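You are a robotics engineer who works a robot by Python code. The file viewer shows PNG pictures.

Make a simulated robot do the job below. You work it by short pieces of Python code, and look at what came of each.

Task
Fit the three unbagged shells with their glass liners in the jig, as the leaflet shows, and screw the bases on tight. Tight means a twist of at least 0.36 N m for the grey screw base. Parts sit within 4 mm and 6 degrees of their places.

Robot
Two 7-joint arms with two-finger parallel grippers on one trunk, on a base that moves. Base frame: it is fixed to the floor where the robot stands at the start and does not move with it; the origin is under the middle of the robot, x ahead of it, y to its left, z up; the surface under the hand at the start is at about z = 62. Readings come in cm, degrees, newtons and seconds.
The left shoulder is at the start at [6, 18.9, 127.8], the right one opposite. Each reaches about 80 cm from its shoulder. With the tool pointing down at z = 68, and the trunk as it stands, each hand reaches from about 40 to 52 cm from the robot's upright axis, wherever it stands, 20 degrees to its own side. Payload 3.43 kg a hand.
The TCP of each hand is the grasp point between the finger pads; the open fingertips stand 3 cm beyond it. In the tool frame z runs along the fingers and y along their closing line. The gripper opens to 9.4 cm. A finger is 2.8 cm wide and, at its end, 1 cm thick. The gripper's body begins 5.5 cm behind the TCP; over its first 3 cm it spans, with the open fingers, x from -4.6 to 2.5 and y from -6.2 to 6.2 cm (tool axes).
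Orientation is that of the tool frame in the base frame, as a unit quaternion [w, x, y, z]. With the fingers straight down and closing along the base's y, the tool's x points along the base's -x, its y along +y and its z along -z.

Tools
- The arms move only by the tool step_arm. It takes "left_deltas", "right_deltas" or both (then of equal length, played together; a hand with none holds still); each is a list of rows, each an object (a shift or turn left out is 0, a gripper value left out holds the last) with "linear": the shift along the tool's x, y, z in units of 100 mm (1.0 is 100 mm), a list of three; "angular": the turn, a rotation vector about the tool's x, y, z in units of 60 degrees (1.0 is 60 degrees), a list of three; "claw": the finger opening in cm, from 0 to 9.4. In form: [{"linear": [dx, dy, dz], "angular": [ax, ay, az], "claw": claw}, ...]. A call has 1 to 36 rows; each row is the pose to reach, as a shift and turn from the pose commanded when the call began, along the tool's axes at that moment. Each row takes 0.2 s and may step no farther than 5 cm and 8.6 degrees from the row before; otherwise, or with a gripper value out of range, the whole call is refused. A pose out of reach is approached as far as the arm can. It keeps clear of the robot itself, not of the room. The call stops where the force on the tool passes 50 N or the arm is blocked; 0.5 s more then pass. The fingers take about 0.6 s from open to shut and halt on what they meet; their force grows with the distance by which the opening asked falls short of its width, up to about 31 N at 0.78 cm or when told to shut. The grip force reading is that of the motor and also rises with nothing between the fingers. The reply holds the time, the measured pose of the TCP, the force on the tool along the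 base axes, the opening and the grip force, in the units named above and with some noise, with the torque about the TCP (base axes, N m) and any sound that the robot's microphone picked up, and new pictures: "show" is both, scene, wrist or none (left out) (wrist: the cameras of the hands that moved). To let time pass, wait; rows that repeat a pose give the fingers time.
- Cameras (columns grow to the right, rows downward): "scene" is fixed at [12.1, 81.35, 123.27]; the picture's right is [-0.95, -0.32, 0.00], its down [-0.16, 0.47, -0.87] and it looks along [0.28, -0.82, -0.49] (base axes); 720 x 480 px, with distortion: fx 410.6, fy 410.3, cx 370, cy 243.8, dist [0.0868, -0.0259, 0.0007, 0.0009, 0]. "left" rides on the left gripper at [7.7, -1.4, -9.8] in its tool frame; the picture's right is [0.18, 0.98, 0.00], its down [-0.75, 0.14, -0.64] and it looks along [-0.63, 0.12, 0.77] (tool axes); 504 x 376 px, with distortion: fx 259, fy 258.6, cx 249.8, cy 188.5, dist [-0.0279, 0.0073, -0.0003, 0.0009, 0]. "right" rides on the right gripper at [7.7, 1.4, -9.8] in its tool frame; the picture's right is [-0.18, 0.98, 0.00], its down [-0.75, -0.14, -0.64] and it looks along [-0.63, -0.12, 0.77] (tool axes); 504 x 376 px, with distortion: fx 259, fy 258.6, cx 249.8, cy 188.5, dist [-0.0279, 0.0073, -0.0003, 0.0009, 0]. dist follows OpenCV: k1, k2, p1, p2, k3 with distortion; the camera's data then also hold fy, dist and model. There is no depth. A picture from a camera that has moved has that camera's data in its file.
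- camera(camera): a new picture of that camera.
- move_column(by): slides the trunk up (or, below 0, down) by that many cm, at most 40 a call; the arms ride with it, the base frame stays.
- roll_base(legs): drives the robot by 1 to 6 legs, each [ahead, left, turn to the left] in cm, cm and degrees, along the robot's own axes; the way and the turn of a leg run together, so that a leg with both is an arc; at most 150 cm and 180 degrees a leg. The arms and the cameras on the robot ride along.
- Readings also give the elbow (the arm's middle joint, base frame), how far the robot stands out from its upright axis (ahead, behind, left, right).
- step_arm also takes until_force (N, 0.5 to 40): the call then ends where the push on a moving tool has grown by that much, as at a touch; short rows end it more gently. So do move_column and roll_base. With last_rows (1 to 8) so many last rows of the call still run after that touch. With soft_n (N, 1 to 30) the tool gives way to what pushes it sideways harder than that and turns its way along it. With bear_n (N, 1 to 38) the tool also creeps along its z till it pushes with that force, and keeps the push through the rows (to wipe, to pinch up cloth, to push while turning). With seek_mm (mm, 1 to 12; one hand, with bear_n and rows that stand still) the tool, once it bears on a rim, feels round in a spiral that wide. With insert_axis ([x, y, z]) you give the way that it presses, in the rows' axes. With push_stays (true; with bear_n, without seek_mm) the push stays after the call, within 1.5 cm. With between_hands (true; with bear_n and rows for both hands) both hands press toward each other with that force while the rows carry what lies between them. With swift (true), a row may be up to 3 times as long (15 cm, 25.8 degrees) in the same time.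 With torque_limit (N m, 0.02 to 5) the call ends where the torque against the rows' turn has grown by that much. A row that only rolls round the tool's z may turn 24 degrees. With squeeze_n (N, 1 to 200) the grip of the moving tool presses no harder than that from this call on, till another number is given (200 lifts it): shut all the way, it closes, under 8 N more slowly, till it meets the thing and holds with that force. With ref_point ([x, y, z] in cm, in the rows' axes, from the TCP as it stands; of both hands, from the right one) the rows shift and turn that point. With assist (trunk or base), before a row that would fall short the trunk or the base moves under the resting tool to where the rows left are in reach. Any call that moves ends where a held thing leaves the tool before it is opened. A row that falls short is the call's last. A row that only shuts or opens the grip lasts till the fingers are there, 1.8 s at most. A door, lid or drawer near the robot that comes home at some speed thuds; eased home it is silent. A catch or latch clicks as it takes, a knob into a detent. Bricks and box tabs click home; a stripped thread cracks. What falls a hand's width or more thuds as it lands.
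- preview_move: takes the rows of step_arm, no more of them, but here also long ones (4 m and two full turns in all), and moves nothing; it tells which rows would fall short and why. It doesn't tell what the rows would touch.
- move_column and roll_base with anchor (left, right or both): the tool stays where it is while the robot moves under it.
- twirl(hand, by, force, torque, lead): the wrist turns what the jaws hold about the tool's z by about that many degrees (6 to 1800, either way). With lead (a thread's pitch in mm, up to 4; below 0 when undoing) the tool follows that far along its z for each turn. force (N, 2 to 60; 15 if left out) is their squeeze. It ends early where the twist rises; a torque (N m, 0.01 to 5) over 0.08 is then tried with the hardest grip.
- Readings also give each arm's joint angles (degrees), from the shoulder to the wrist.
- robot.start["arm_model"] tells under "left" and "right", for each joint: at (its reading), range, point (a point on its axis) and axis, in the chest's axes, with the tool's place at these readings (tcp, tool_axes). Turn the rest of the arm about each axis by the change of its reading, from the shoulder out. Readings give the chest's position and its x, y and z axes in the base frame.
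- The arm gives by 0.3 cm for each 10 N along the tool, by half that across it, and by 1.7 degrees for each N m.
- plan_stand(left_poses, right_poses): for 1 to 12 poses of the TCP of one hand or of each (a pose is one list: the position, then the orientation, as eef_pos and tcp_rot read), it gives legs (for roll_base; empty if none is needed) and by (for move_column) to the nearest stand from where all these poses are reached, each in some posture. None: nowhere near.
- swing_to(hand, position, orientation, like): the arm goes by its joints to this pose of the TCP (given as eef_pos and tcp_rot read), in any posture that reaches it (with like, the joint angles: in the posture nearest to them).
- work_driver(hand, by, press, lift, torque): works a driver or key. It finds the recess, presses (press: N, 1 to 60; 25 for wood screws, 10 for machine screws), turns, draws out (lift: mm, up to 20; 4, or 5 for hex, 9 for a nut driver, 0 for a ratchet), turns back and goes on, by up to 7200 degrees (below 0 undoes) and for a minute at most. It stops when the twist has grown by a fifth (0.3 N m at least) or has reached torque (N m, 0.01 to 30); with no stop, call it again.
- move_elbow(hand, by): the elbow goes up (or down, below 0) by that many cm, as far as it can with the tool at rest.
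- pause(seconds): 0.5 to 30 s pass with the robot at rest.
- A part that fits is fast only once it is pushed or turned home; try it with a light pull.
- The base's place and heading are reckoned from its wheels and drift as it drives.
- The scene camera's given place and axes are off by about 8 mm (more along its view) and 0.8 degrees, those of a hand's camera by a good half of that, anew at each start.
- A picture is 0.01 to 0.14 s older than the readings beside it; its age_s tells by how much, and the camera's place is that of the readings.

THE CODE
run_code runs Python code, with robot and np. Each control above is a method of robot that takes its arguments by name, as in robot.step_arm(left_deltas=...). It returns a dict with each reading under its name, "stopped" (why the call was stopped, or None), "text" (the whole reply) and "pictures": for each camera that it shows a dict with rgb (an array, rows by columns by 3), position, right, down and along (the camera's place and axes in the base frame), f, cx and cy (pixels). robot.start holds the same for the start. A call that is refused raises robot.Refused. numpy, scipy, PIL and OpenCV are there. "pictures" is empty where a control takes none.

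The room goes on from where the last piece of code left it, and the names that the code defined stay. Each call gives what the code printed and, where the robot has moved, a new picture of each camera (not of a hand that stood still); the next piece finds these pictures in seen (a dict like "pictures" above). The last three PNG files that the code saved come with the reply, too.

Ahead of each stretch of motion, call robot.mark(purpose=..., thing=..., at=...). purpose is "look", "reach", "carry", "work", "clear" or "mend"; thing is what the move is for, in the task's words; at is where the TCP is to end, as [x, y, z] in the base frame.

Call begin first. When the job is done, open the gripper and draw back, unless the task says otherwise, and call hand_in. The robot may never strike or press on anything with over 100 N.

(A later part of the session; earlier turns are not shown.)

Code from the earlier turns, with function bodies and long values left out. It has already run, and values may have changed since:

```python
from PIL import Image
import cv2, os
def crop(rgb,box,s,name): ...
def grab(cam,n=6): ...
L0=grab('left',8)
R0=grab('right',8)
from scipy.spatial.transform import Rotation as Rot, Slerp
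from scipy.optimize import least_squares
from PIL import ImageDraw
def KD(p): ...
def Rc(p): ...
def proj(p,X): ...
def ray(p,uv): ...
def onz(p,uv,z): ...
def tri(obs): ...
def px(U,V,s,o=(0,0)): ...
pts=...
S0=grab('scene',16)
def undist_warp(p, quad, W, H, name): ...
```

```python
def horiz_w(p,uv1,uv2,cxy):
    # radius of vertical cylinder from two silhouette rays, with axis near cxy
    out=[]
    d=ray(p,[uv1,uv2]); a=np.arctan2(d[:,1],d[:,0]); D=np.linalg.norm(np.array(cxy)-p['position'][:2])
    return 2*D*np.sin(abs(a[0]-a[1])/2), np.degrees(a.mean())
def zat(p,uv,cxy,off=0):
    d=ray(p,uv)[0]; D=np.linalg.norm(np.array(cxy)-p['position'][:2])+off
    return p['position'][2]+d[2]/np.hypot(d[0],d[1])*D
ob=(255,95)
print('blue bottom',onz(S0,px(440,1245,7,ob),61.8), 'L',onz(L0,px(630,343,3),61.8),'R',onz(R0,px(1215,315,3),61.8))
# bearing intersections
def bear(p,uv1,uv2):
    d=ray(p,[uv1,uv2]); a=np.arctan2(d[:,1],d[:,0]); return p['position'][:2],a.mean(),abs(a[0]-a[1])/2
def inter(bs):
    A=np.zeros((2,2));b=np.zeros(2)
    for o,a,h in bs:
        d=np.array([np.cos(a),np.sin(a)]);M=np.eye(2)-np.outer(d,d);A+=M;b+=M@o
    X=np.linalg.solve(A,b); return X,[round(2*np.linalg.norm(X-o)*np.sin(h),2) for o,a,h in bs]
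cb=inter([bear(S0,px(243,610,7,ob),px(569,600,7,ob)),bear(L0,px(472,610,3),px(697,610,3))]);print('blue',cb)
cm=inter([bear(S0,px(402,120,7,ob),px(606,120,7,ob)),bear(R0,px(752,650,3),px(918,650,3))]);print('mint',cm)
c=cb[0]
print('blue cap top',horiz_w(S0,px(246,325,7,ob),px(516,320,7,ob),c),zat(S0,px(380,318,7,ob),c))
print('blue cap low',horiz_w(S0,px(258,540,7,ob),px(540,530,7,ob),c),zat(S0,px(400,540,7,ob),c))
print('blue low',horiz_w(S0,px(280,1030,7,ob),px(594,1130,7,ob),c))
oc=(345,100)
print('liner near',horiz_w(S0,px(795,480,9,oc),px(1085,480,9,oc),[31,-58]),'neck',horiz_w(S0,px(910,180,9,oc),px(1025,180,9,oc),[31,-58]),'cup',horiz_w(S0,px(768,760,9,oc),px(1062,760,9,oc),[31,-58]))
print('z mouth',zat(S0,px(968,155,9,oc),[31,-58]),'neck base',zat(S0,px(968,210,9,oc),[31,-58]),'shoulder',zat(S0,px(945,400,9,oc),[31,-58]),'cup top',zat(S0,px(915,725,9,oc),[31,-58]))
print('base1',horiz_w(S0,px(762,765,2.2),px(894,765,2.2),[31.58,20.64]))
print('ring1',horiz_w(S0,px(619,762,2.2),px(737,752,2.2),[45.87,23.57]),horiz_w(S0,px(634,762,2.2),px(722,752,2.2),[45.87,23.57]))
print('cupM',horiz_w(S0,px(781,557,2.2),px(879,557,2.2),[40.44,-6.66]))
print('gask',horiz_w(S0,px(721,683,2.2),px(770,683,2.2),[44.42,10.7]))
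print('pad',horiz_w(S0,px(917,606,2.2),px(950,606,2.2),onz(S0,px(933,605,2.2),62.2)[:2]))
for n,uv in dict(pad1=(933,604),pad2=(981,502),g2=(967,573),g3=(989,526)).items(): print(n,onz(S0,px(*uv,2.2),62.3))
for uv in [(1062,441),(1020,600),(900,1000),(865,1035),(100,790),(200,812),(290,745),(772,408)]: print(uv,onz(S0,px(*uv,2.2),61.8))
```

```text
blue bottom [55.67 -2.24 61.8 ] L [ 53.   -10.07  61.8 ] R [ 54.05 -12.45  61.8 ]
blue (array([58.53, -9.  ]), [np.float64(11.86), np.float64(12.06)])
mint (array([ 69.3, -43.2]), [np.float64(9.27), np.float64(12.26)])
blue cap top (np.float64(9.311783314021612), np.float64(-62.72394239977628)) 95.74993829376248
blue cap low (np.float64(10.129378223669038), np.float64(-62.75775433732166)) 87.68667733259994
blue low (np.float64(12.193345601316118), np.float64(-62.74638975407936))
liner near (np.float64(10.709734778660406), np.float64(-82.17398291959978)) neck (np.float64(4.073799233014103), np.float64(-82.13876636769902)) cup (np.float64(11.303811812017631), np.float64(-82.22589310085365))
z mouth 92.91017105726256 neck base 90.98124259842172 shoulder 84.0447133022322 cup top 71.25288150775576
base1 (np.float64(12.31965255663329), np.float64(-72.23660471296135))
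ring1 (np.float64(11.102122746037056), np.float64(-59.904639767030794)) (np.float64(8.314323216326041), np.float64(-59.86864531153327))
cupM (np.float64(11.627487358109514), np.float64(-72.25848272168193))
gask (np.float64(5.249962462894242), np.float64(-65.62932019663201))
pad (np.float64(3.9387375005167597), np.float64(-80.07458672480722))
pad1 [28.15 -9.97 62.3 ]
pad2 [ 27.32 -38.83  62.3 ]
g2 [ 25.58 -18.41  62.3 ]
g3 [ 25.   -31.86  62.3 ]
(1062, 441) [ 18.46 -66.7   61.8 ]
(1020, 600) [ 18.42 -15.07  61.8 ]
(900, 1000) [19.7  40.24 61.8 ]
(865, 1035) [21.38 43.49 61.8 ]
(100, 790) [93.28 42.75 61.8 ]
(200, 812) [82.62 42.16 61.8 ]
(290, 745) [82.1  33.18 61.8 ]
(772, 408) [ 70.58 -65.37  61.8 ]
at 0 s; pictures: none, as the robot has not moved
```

```python
print('blue top',onz(S0,px(381,318,7,ob),95.75))
print('pink top',onz(S0,px(220,192,7,ob),95.75),horiz_w(S0,px(103,205,7,ob),px(336,200,7,ob),[70,-26]))
print('mint top',onz(S0,px(504,110,7,ob),95.75))
print('pink R base',onz(R0,px(975,545,3),61.7),onz(L0,px(470,487,3),61.7),'mint base',onz(R0,px(820,480,3),61.7),onz(L0,px(210,398,3),61.7))
for uv in [(262,108),(600,130),(968,152)]: print('liner',onz(S0,px(*uv,9,oc),92.9))
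print('rack',[onz(S0,px(*uv,9,oc),62) for uv in [(58,920),(1048,1056),(1093,930)]])
print('leaf br',tri([(S0,px(704,635,2.2)),(L0,px(803,376,3))]))
print('leaf bl',onz(L0,px(1240,517,3),61.8),'back foot',onz(L0,px(724,552,3),61.8))
for D in (66,68,70): 
    for uv in [(572,403),(174,586)]:
        d=ray(S0,px(*uv,2.2))[0]; print(D,S0['position']+d*(D-12.1)/d[0])
print('table back',onz(L0,px(720,643,3),61.8),onz(R0,px(700,655,3),61.8),onz(R0,px(950,628,3),61.8))
print('floor/wall right',[onz(S0,px(*uv,2.2),0) for uv in [(1012,712),(1250,762),(1584,838)]])
print('floor/wall back',[onz(L0,px(*uv,3),0) for uv in [(1262,497),(1320,512)]])
d=ray(S0,[px(700,20,2.2),px(715,230,2.2)]);print('corner dir',d[:,1]/d[:,0])
for y in (-100,-110,-120): print(y,12.1+(y-81.35)/(d[0,1]/d[0,0]))
# robot parts in the scene picture
for nm,uv,y in [('chest front',(1098,200),0),('chest low',(1150,280),18),('chest low2',(1550,298),26),('col front',(1350,460),0),('col front low',(1225,880),0),('base front',(930,960),0)]:
    dd=ray(S0,px(*uv,2.2))[0]; print(nm,S0['position']+dd*(y-81.35)/dd[1])
crop(R0['rgb'],(235,130,275,165),20,'a.png'); crop(L0['rgb'],(285,70,335,120),16,'b.png')
crop(S0['rgb'],(405,215,470,290),14,'c.png')
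```

```text
blue top [58.67 -8.92 95.75]
pink top [ 72.91 -23.41  95.75] (np.float64(9.255762459448956), np.float64(-59.85747076988513))
mint top [ 68.58 -41.65  95.75]
pink R base [ 72.51 -29.7   61.7 ] [ 68.74 -22.65  61.7 ] mint base [ 63.06 -42.46  61.7 ] [ 63.72 -43.07  61.7 ]
liner [ 58.28 -57.86  92.9 ]
liner [ 45.08 -58.14  92.9 ]
liner [ 31.48 -58.47  92.9 ]
rack [array([ 64.09, -49.18,  62.  ]), array([ 23.8 , -49.21,  62.  ]), array([ 23.76, -61.68,  62.  ])]
leaf br (array([52.93,  3.42, 61.33]), [array([-1.8, -0.9]), array([ 0.1, -2.2])])
leaf bl [59.32 45.11 61.8 ] back foot [71.79  0.23 61.8 ]
66 [66.    3.36 88.22]
66 [66.   47.56 91.94]
68 [68.    0.47 86.92]
68 [68.   46.31 90.77]
70 [70.   -2.43 85.61]
70 [70.   45.05 89.61]
table back [83.66  1.76 61.8 ] [ 81.69 -57.07  61.8 ] [ 82.51 -32.16  61.8 ]
floor/wall right [array([ 20.72, -69.3 ,   0.  ]), array([-23.39, -69.99,   0.  ]), array([-73.73, -69.53,   0.  ])]
floor/wall back [array([ 89.93, 102.49,   0.  ]), array([ 90.98, 115.48,   0.  ])]
corner dir [-2.14 -2.16]
-100 96.82372261086363
-110 101.49555732885996
-120 106.1673920468563
chest front [ 15.71   0.   110.5 ]
chest low [ 10.97  18.   108.66]
chest low2 [ -7.07  26.   110.72]
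col front [-7.35  0.   90.82]
col front low [-7.88  0.   40.08]
base front [23.39  0.   11.87]
at 0 s; pictures: a.png, b.png, c.png
```

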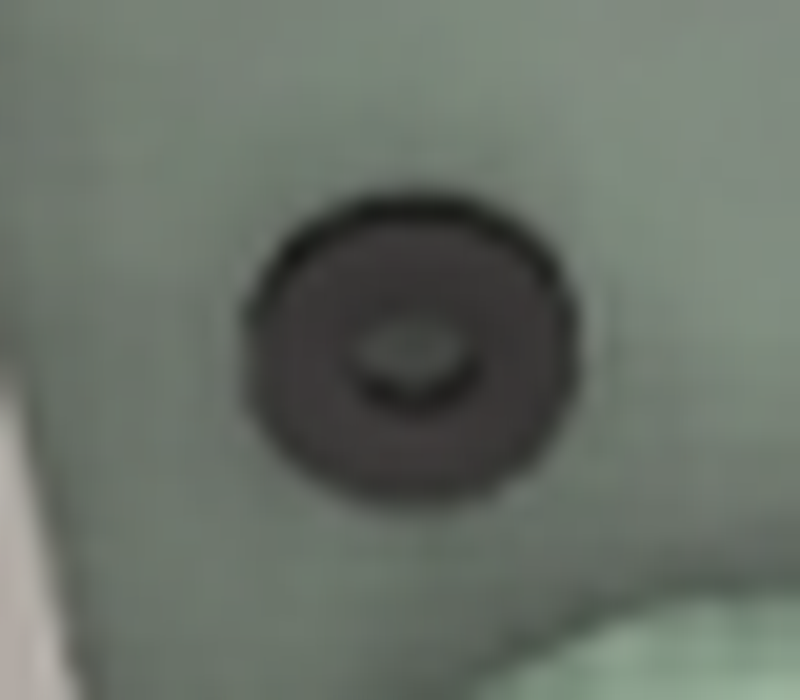

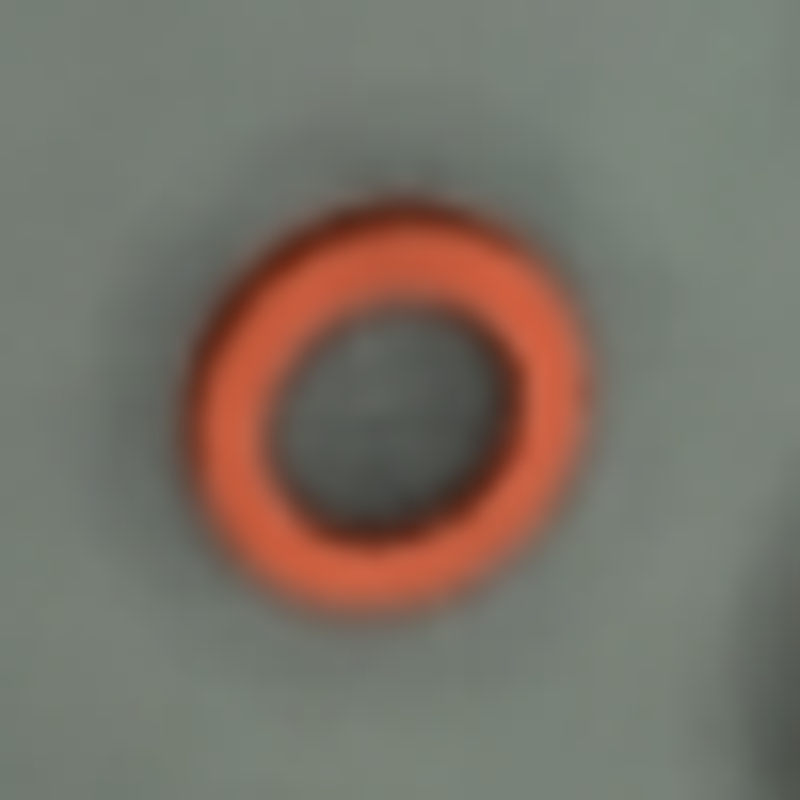

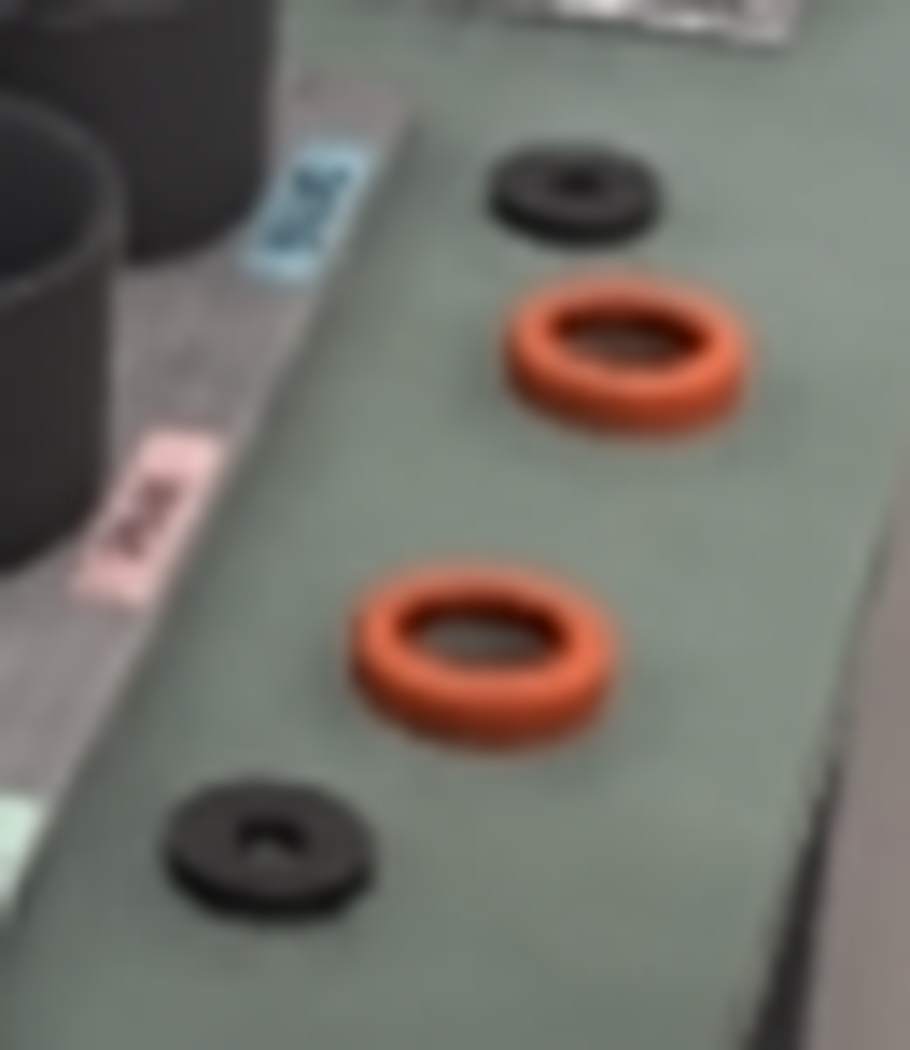

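```python
from scipy.ndimage import map_coordinates, gaussian_filter1d
def edge_sub(img,p0,p1,n=None):
    p0=np.array(p0,float);p1=np.array(p1,float); L=np.linalg.norm(p1-p0); n=int(L*10)+1
    t=np.linspace(0,1,n); P=p0+(p1-p0)*t[:,None]
    v=np.stack([map_coordinates(img[...,c].astype(float),[P[:,1],P[:,0]],order=3,mode='nearest') for c in range(3)],1)
    g=np.linalg.norm(gaussian_filter1d(v,4,axis=0,order=1,mode='nearest'),axis=1); i=np.argmax(g[3:-3])+3
    return P[i],g[i]*10
def caprow(cxy,rows,ul,ur):
    for v in rows:
        a,ga=edge_sub(S0['rgb'],(ul-4,v),(ul+4,v)); b,gb=edge_sub(S0['rgb'],(ur-4,v),(ur+4,v))
        w,ang=horiz_w(S0,a,b,cxy); print(v,round(a[0],2),round(b[0],2),'D %.2f'%w,'z %.1f %.1f'%(zat(S0,a,cxy),zat(S0,b,cxy)),'g %.0f %.0f'%(ga,gb))
print('pink');caprow([73,-24],range(124,136,2),270,303)
print('mint');caprow([68.8,-42.3],range(112,135,3),313,342)
print('blue');caprow([58.6,-9],range(141,172,3),291,330)
# arm model
AM=robot.start['arm_model']
def fk(hand,q,full=False):
    m=AM[hand]; R=np.eye(3); t=np.zeros(3); pts=[]; axs=[]
    for i in range(7):
        a=np.array(m['axis'][i],float);a/=np.linalg.norm(a); p=np.array(m['point'][i],float)
        pts.append(R@p+t); axs.append(R@a)
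        Ri=Rot.from_rotvec(a*np.radians(q[i]-m['at'][i])).as_matrix()
        t=R@(p-Ri@p)+t; R=R@Ri
    T=R@np.array(m['tcp'])+t; A=R@np.array(m['tool_axes']).T
    return (T,A,np.array(pts),np.array(axs)) if full else (T,A)
print(fk('left',AM['left']['at'])[0]+np.array(robot.start['chest position']))
```

```text
pink
124 268.7 302.5 D 9.36 z 95.3 94.9 g 37 49
126 269.3 302.7 D 9.27 z 94.7 94.3 g 68 51
128 269.5 303.0 D 9.33 z 94.1 93.8 g 65 48
130 269.6 303.3 D 9.40 z 93.6 93.2 g 66 49
132 269.7 303.5 D 9.46 z 93.0 92.6 g 69 55
134 269.8 303.7 D 9.51 z 92.5 92.1 g 70 51
mint
112 311.6 341.2 D 9.35 z 95.2 95.0 g 83 47
115 311.8 341.4 D 9.38 z 94.2 94.1 g 93 64
118 311.9 341.5 D 9.42 z 93.3 93.2 g 87 60
121 312.2 341.8 D 9.45 z 92.4 92.2 g 82 48
124 312.3 342.3 D 9.62 z 91.5 91.3 g 81 56
127 312.4 342.4 D 9.65 z 90.5 90.3 g 81 57
130 312.5 342.6 D 9.72 z 89.6 89.4 g 83 52
133 312.6 343.1 D 9.89 z 88.6 88.4 g 87 54
blue
141 294.2 328.2 D 8.22 z 95.6 95.3 g 51 77
144 293.7 328.4 D 8.42 z 94.9 94.6 g 20 73
147 290.8 328.6 D 9.19 z 94.2 93.9 g 16 62
150 291.3 329.0 D 9.21 z 93.5 93.1 g 10 54
153 289.8 329.4 D 9.70 z 92.7 92.3 g 13 69
156 290.5 329.6 D 9.62 z 92.0 91.6 g 83 62
159 290.7 330.2 D 9.75 z 91.2 90.8 g 91 61
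162 291.0 330.5 D 9.79 z 90.4 90.0 g 47 75
165 291.3 330.6 D 9.78 z 89.7 89.2 g 45 67
168 291.4 331.2 D 9.95 z 88.9 88.4 g 46 67
171 291.5 331.4 D 10.01 z 88.1 87.6 g 47 63
[ 34.65  -4.01 108.01]
at 0 s; pictures: none, as the robot has not moved
```

```python
def q2R(q): return Rot.from_quat([q[1],q[2],q[3],q[0]]).as_matrix()
def R2q(R): q=Rot.from_matrix(R).as_quat(); return [float(q[3]),float(q[0]),float(q[1]),float(q[2])]
st=robot.start
def toolcam(p,pos,R):
    c=dict(p); c['position']=R.T@(p['position']-pos)
    for k in('right','down','along'): c[k]=R.T@p[k]
    return c
r=robot.camera(camera='left'); print(r.keys())
TC={}
for h,p in(('left',L0),('right',R0)):
    cs=[]
    for i in range(4):
        r=robot.camera(camera=h); pp=r['pictures'][h]
        cs.append(toolcam(pp,np.array(r.get(h+'_eef_pos',st[h+'_eef_pos'])),q2R(r.get(h+'_tcp_rot',st[h+'_tcp_rot']))))
        print(h,cs[-1]['position'],np.round(cs[-1]['along'],4)*100,pp['position'],r.get(h+'_eef_pos'))
    TC[h]=cs[-1]
def overlay(p,box,s,name,lines=(),pts=(),gam=1.0):
    a=p['rgb'] if gam==1 else (255*(p['rgb']/255.)**gam).astype(np.uint8)
    im=Image.fromarray(a).crop(box); im=im.resize((int(im.width*s),int(im.height*s)),Image.BICUBIC); d=ImageDraw.Draw(im)
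    cols=['red','lime','cyan','yellow','magenta','orange']
    for i,L in enumerate(lines):
        uv=(proj(p,L)+.5-np.array(box[:2]))*s; d.line([tuple(x) for x in uv],fill=cols[i%6],width=1)
    for X in pts:
        u,v=((proj(p,X)+.5-np.array(box[:2]))*s)[0]; d.ellipse([u-3,v-3,u+3,v+3],outline='red')
    if name: im.save(name)
    return im
def fing(y): return [[1.4,y,-5.5],[1.4,y,3],[-1.4,y,3],[-1.4,y,-5.5]]
for h,p,n in(('left',L0,'a.png'),('right',R0,'b.png')):
    c=dict(TC[h]);c['rgb']=p['rgb']; overlay(c,(0,90,504,376),3.5,n,[fing(4.7),fing(-4.7)],gam=.7)
```

```text
dict_keys(['stopped', 'text', 'taken', 'pictures'])
left [ 7.65 -1.29 -9.79] [-63.2   11.61  76.62] [ 27.13  -5.57 117.75] None
left [ 7.65 -1.29 -9.79] [-63.2   11.61  76.62] [ 27.13  -5.57 117.75] None
left [ 7.65 -1.29 -9.79] [-63.2   11.61  76.62] [ 27.13  -5.57 117.75] None
left [ 7.65 -1.29 -9.79] [-63.2   11.61  76.62] [ 27.13  -5.57 117.75] None
right [ 7.78  1.34 -9.81] [-63.14 -11.94  76.61] [ 26.53 -41.51 116.29] None
right [ 7.78  1.34 -9.81] [-63.14 -11.94  76.61] [ 26.53 -41.51 116.29] None
right [ 7.78  1.34 -9.81] [-63.14 -11.94  76.61] [ 26.53 -41.51 116.29] None
right [ 7.78  1.34 -9.81] [-63.14 -11.94  76.61] [ 26.53 -41.51 116.29] None
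at 0 s; pictures: a.png, b.png
```

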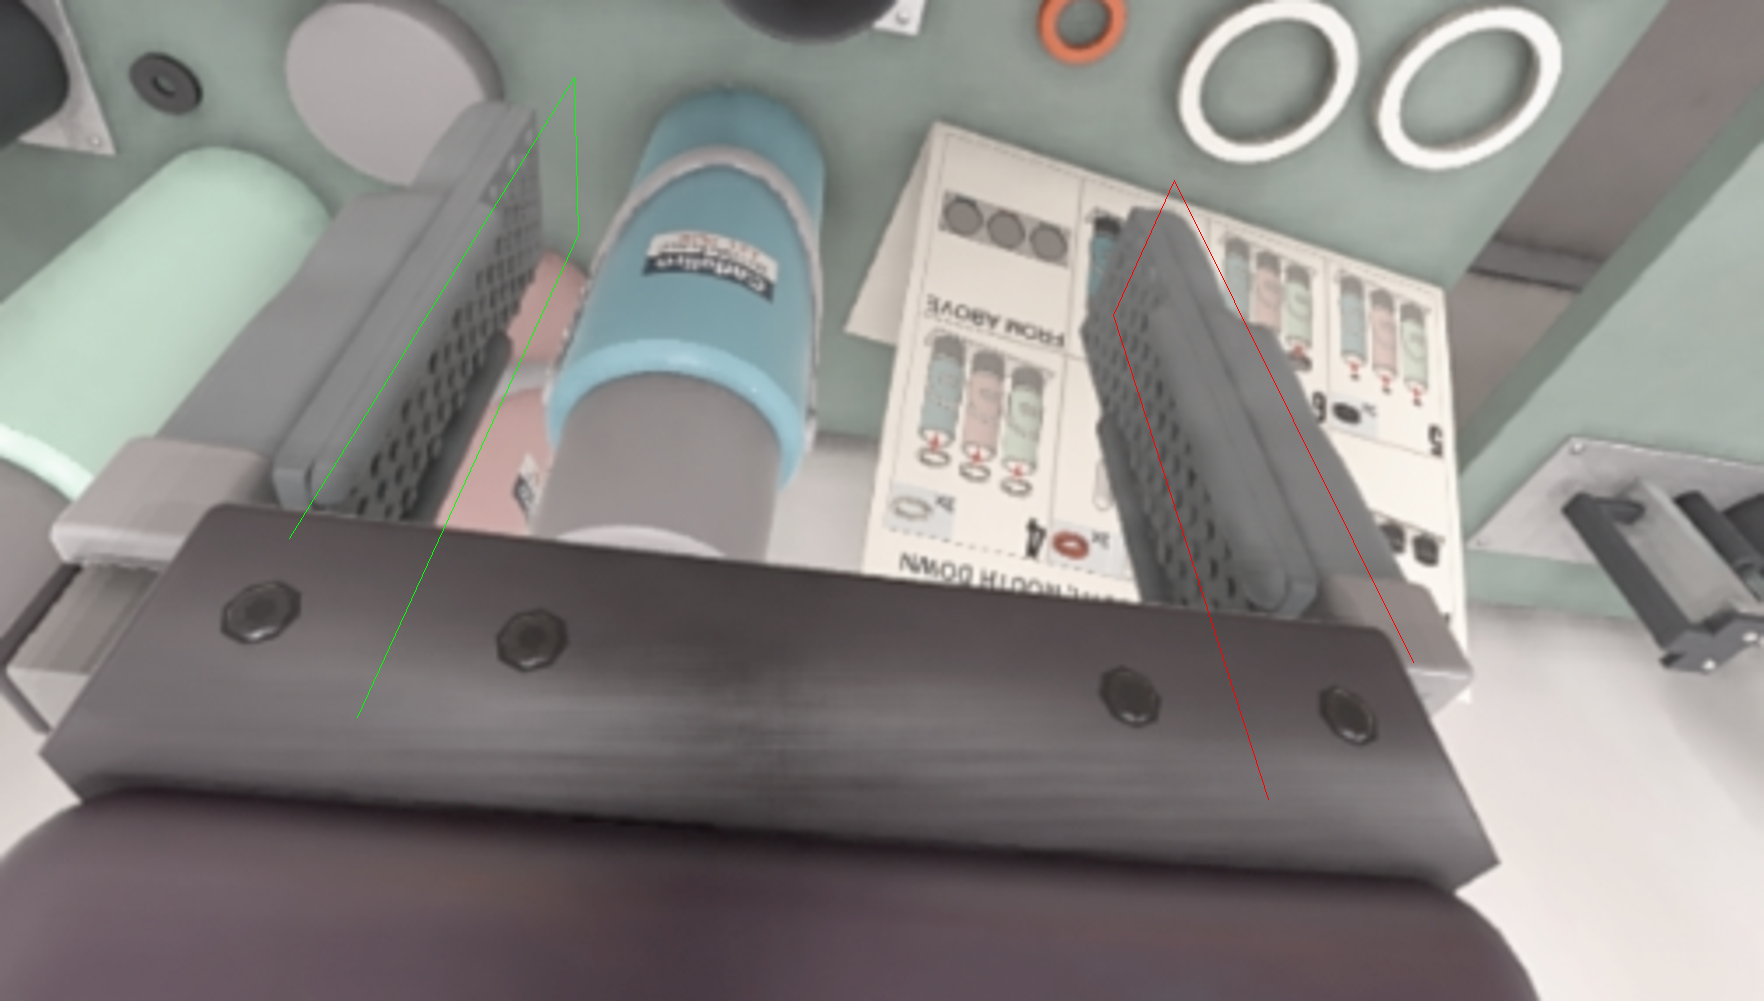

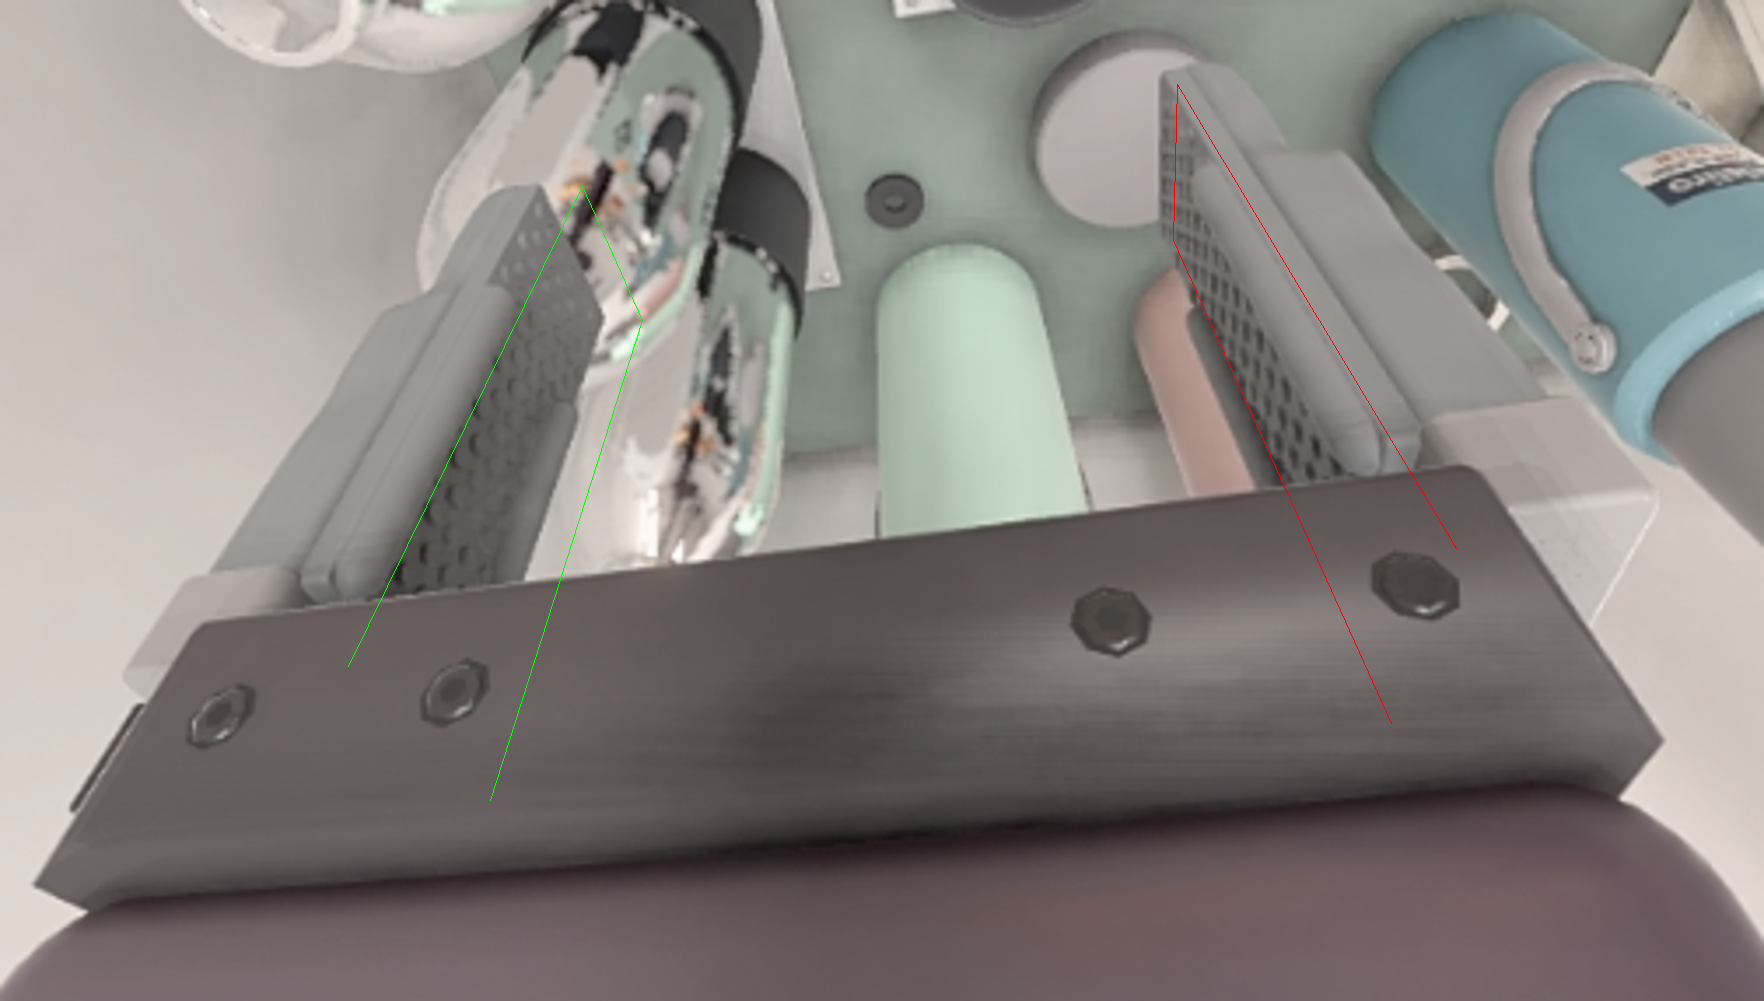

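```python
def tile(items,name,cols=2):
    ims=items; w=max(i.width for i in ims); h=max(i.height for i in ims); rows=(len(ims)+cols-1)//cols
    o=Image.new('RGB',(w*cols,h*rows),'white')
    for k,i in enumerate(ims): o.paste(i,((k%cols)*w,(k//cols)*h))
    o.save(name)
def gridcrop(p,box,s,gam=1.0,step=10):
    a=p['rgb'] if gam==1 else (255*(p['rgb']/255.)**gam).astype(np.uint8)
    im=Image.fromarray(a).crop(box); im=im.resize((int(im.width*s),int(im.height*s)),Image.BICUBIC); d=ImageDraw.Draw(im)
    for u in range((box[0]+step-1)//step*step,box[2],step):
        U=(u+.5-box[0])*s; d.line([(U,0),(U,8)],fill='yellow'); d.text((U+2,8),str(u),fill='yellow')
        for v in range((box[1]+step-1)//step*step,box[3],step):
            V=(v+.5-box[1])*s; d.ellipse([U-1,V-1,U+1,V+1],fill='yellow')
    for v in range((box[1]+step-1)//step*step,box[3],step):
        V=(v+.5-box[1])*s; d.text((2,V-4),str(v),fill='yellow')
    return im
tile([gridcrop(L0,(115,110,185,190),9,.8),gridcrop(L0,(295,135,365,215),9,.8),gridcrop(R0,(120,130,190,210),9,.8),gridcrop(R0,(315,95,385,175),9,.8)],'a.png')
```

```text
at 0 s; pictures: a.png
```

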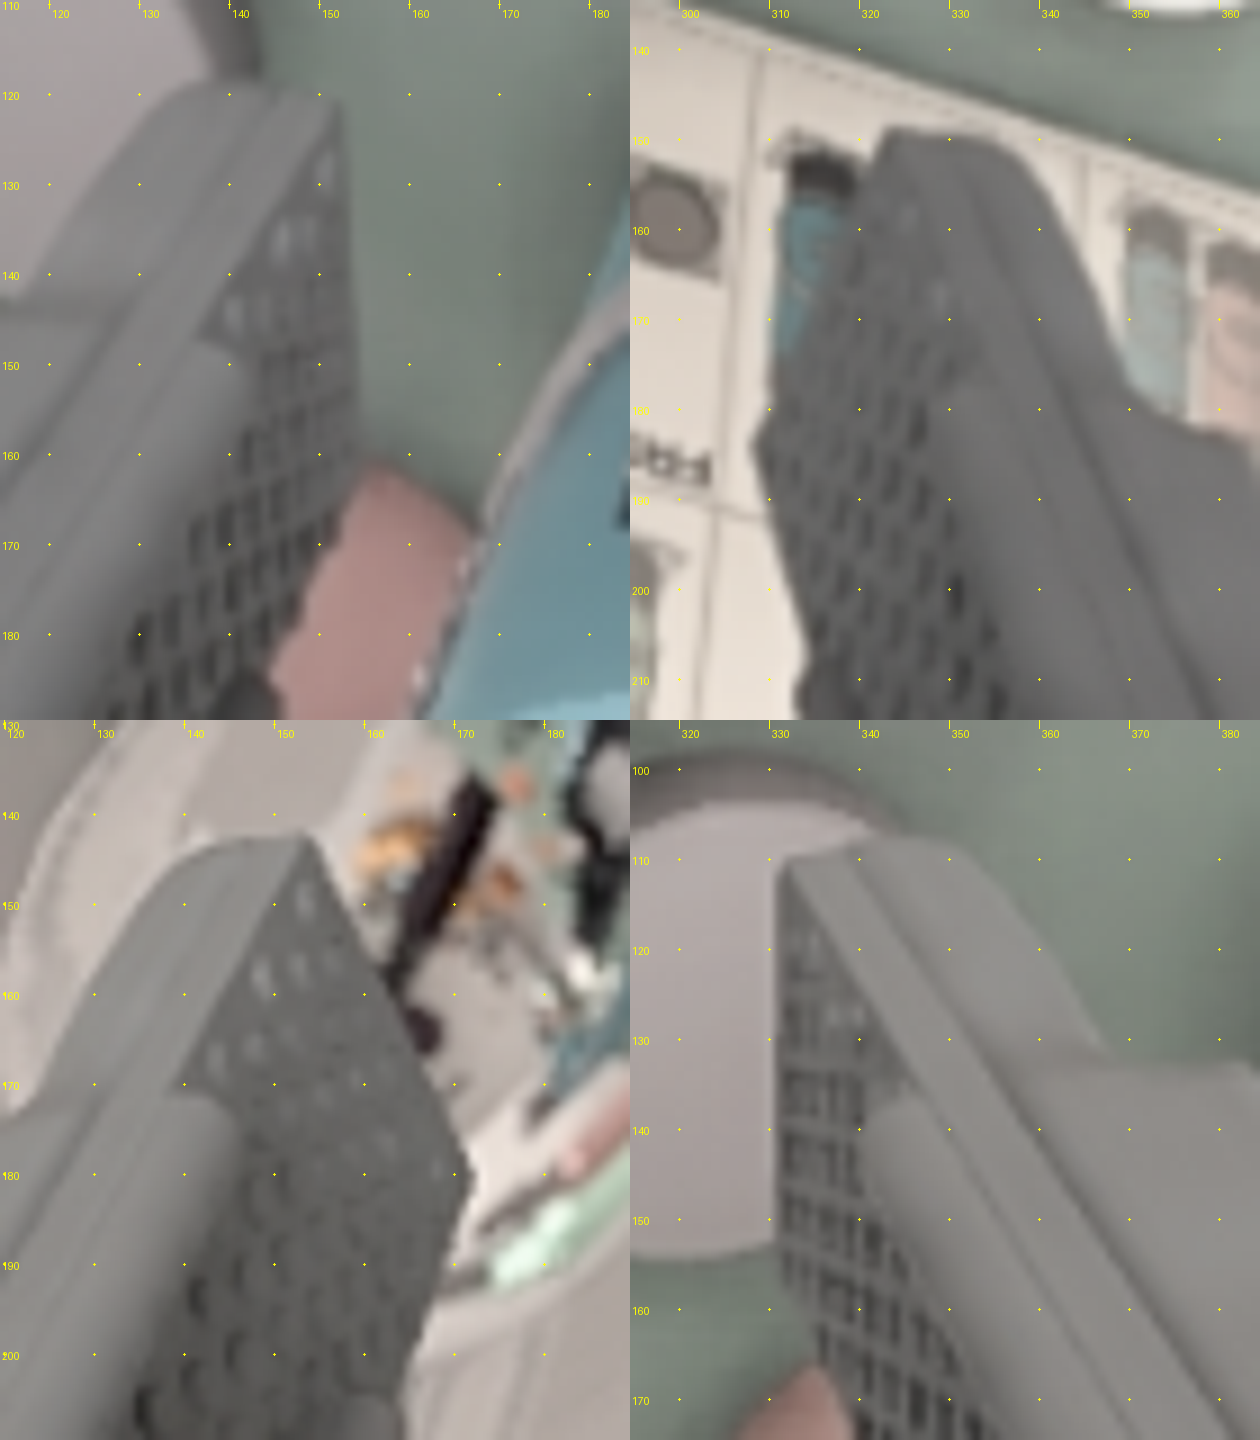

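```python
# nominal mounts
NOM={}
for h,sg in(('left',-1),('right',1)):
    c=dict(TC[h]); c.pop('rgb',None); c['position']=np.array([7.72,1.38*sg,-9.8]); NOM[h]=c
for h in NOM: print(h,Rc(NOM[h]).round(4).tolist())
CAL={'left':np.zeros(6),'right':np.zeros(6),'scene':np.zeros(6)}
def corr(p,name,cal=None):
    # correction given in the camera's own axes: shift (cm), turn (deg)
    x=(CAL if cal is None else cal)[name]; R=Rc(p); c=dict(p)
    c['position']=np.array(p['position'])+R.T@x[:3]
    Rn=Rot.from_rotvec(np.radians(x[3:])).as_matrix().T@R
    c['right'],c['down'],c['along']=Rn; return c
o9=(0,90)
G={'left':dict(t1=[(152.3,120.3),(323,148.6)],t2=[(154.7,161),(308,184)],b1=[px(261,612,3.5,o9),px(1349,715,3.5,o9)],b2=[px(531,640,3.5,o9),px(1130,697,3.5,o9)],c1=[px(213,506,3.5,o9),px(1385,630,3.5,o9)],c2=[px(39,750,3.5,o9),px(1500,862,3.5,o9)]),
   'right':dict(t1=[(153.7,142.3),(331,110)],t2=[(172.5,180.5),(331.2,156.5)],b1=[px(220,716,3.5,o9),px(1415,585,3.5,o9)],b2=[px(455,692,3.5,o9),px(1111,621,3.5,o9)],c1=[px(197,625,3.5,o9),px(1478,466,3.5,o9)],c2=[px(33,885,3.5,o9),px(1664,741,3.5,o9)])}
OBS={}  # name -> list of (camera name, picture, uv, drive index)
nm={id(L0):'left',id(R0):'right'}
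for k,o in pts.items():
    if k.startswith('cup'): continue
    OBS[k]=[(nm.get(id(p),'scene'),p,np.array(uv),0) for p,uv in o]
G0=dict(t1=[1.4,4.7,3],t2=[-1.4,4.7,3],b1=[2.5,4.5,-6.2],b2=[2.5,2.5,-6.2],c1=[2.5,5,-5.5],c2=[2.5,5,-7.5])
DRV=[np.zeros(3)]
def drv(p,d):
    # correct a hand picture for odometry error d=(dx,dy,deg)
    R=Rot.from_euler('z',d[2],degrees=True).as_matrix(); c=dict(p); c['position']=R@p['position']+np.array([d[0],d[1],0])
    for k in('right','down','along'): c[k]=R@p[k]
    return c
def BA(verbose=True,flat=()):
    gk=list(G0); ok=list(OBS); nd=max(o[3] for k in ok for o in OBS[k])
    X0=[tri([(corr(p,c),uv) for c,p,uv,_ in OBS[k]])[0] for k in ok]
    x0=np.r_[CAL['left'],CAL['right'],CAL['scene'],np.ravel([G0[k] for k in gk]),np.zeros(3*nd),np.ravel(X0)]
    def un(x):
        cal={'left':x[:6],'right':x[6:12],'scene':x[12:18]}; g=dict(zip(gk,x[18:18+3*len(gk)].reshape(-1,3))); i=18+3*len(gk)
        d=np.r_[np.zeros(3),x[i:i+3*nd]].reshape(-1,3); return cal,g,d,dict(zip(ok,x[i+3*nd:].reshape(-1,3)))
    def f(x):
        cal,g,d,X=un(x); r=[]
        for h in('left','right'):
            r+=list(cal[h][:3]/.35)+list(cal[h][3:]/.35); c=corr(NOM[h],h,cal)
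            for k,(a,b) in G[h].items():
                P=g[k]; w=1.0 if k in('t2','c1') else .5
                r+=list(((proj(c,[P*[1,-1,1],P])-np.array([a,b]))/w).ravel())
        r+=list(cal['scene'][:3]/[.5,.5,.9])+list(cal['scene'][3:]/.5)
        r+=[(g['t1'][0]+g['t2'][0])/.02,(g['t1'][0]-1.4)/.05,(g['t1'][1]-4.7)/.03,(g['t2'][1]-g['t1'][1])/.01,(g['t1'][2]-3)/.05,(g['t2'][2]-g['t1'][2])/.01,(g['c1'][0]-g['c2'][0])/.05,(g['c1'][1]-g['c2'][1])/.05,(g['b1'][0]-g['b2'][0])/.01,(g['b1'][2]-g['b2'][2])/.01]
        for dd in d[1:]: r+=list(dd/[.5,.5,.5])
        cc={}
        for k in ok:
            for c,p,uv,di in OBS[k]:
                if id(p) not in cc: cc[id(p)]=corr(p,c,cal) if c=='scene' else drv(corr(p,c,cal),d[di])
                r+=list((proj(cc[id(p)],X[k])[0]-uv)/.6)
        for grp in flat:
            z=np.array([X[k][2] for k in grp]); r+=list((z-z.mean())/.03)
        return np.array(r)
    s=least_squares(f,x0,loss='soft_l1'); cal,g,d,X=un(s.x)
    if verbose:
        print('cost',s.cost); [print(k,v) for k,v in cal.items()]; [print(k,v) for k,v in g.items()]; print('drive',d)
        for k in ok: print(k,X[k],[np.round(proj(corr(p,c,cal) if c=='scene' else drv(corr(p,c,cal),d[di]),X[k])[0]-uv,1).tolist() for c,p,uv,di in OBS[k]])
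    return cal,g,d,X
cal,g,d,X=BA(flat=[('jigc_fl','jigc_nl','jigc_nr'),('ring1','ring2'),('base1','base3')])
CAL.update(cal)
```

```text
left [[0.1832, 0.9831, 0.0021], [-0.753, 0.1417, -0.6426], [-0.632, 0.1161, 0.7662]]
right [[-0.1846, 0.9828, 0.0011], [-0.7531, -0.1407, -0.6426], [-0.6314, -0.1194, 0.7662]]
cost 17.022242900163626
left [ 0.6  -0.31 -0.09 -0.04  0.27  0.29]
right [0.29 0.02 0.59 0.12 0.37 0.42]
scene [-0.15  0.24 -1.29  0.31  0.12  0.25]
t1 [1.35 4.71 2.99]
t2 [-1.35  4.71  2.99]
b1 [ 2.39  3.86 -6.29]
b2 [ 2.39  2.12 -6.29]
c1 [ 2.32  4.63 -5.44]
c2 [ 2.32  4.62 -7.27]
drive [[0. 0. 0.]]
pad_far [ 58.53 -45.51  62.16] [[0.3, 0.1], [0.1, -0.0], [0.0, 0.2]]
gask_L [44.   11.43 62.74] [[-0.2, -0.1], [0.0, -0.2]]
jigc_fl [46.62  1.69 62.73] [[-0.6, -0.4], [0.1, -0.4]]
jigc_nl [32.44  1.78 62.74] [[-1.4, 0.6], [-0.2, -0.4]]
jigc_nr [ 31.73 -42.88  62.73] [[0.1, -0.9], [0.1, -0.0]]
rackc [ 64.51 -50.53  62.4 ] [[-0.1, -0.1], [-0.1, 0.1], [-0.0, -0.2]]
ring1 [45.52 24.25 62.96] [[0.1, 0.3], [-0.2, 0.1]]
ring2 [43.58 37.41 62.96] [[-0.0, -0.2], [0.2, 0.0]]
base1 [31.23 21.33 64.56] [[0.6, 0.2], [-0.1, 0.4]]
base3 [ 55.41 -30.35  64.55] [[0.4, 0.1], [-0.1, 0.2], [0.1, 0.1]]
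linermouth [ 30.74 -56.36  94.24] [[0.1, 0.0], [0.0, 0.0]]
at 0 s; pictures: none, as the robot has not moved
```

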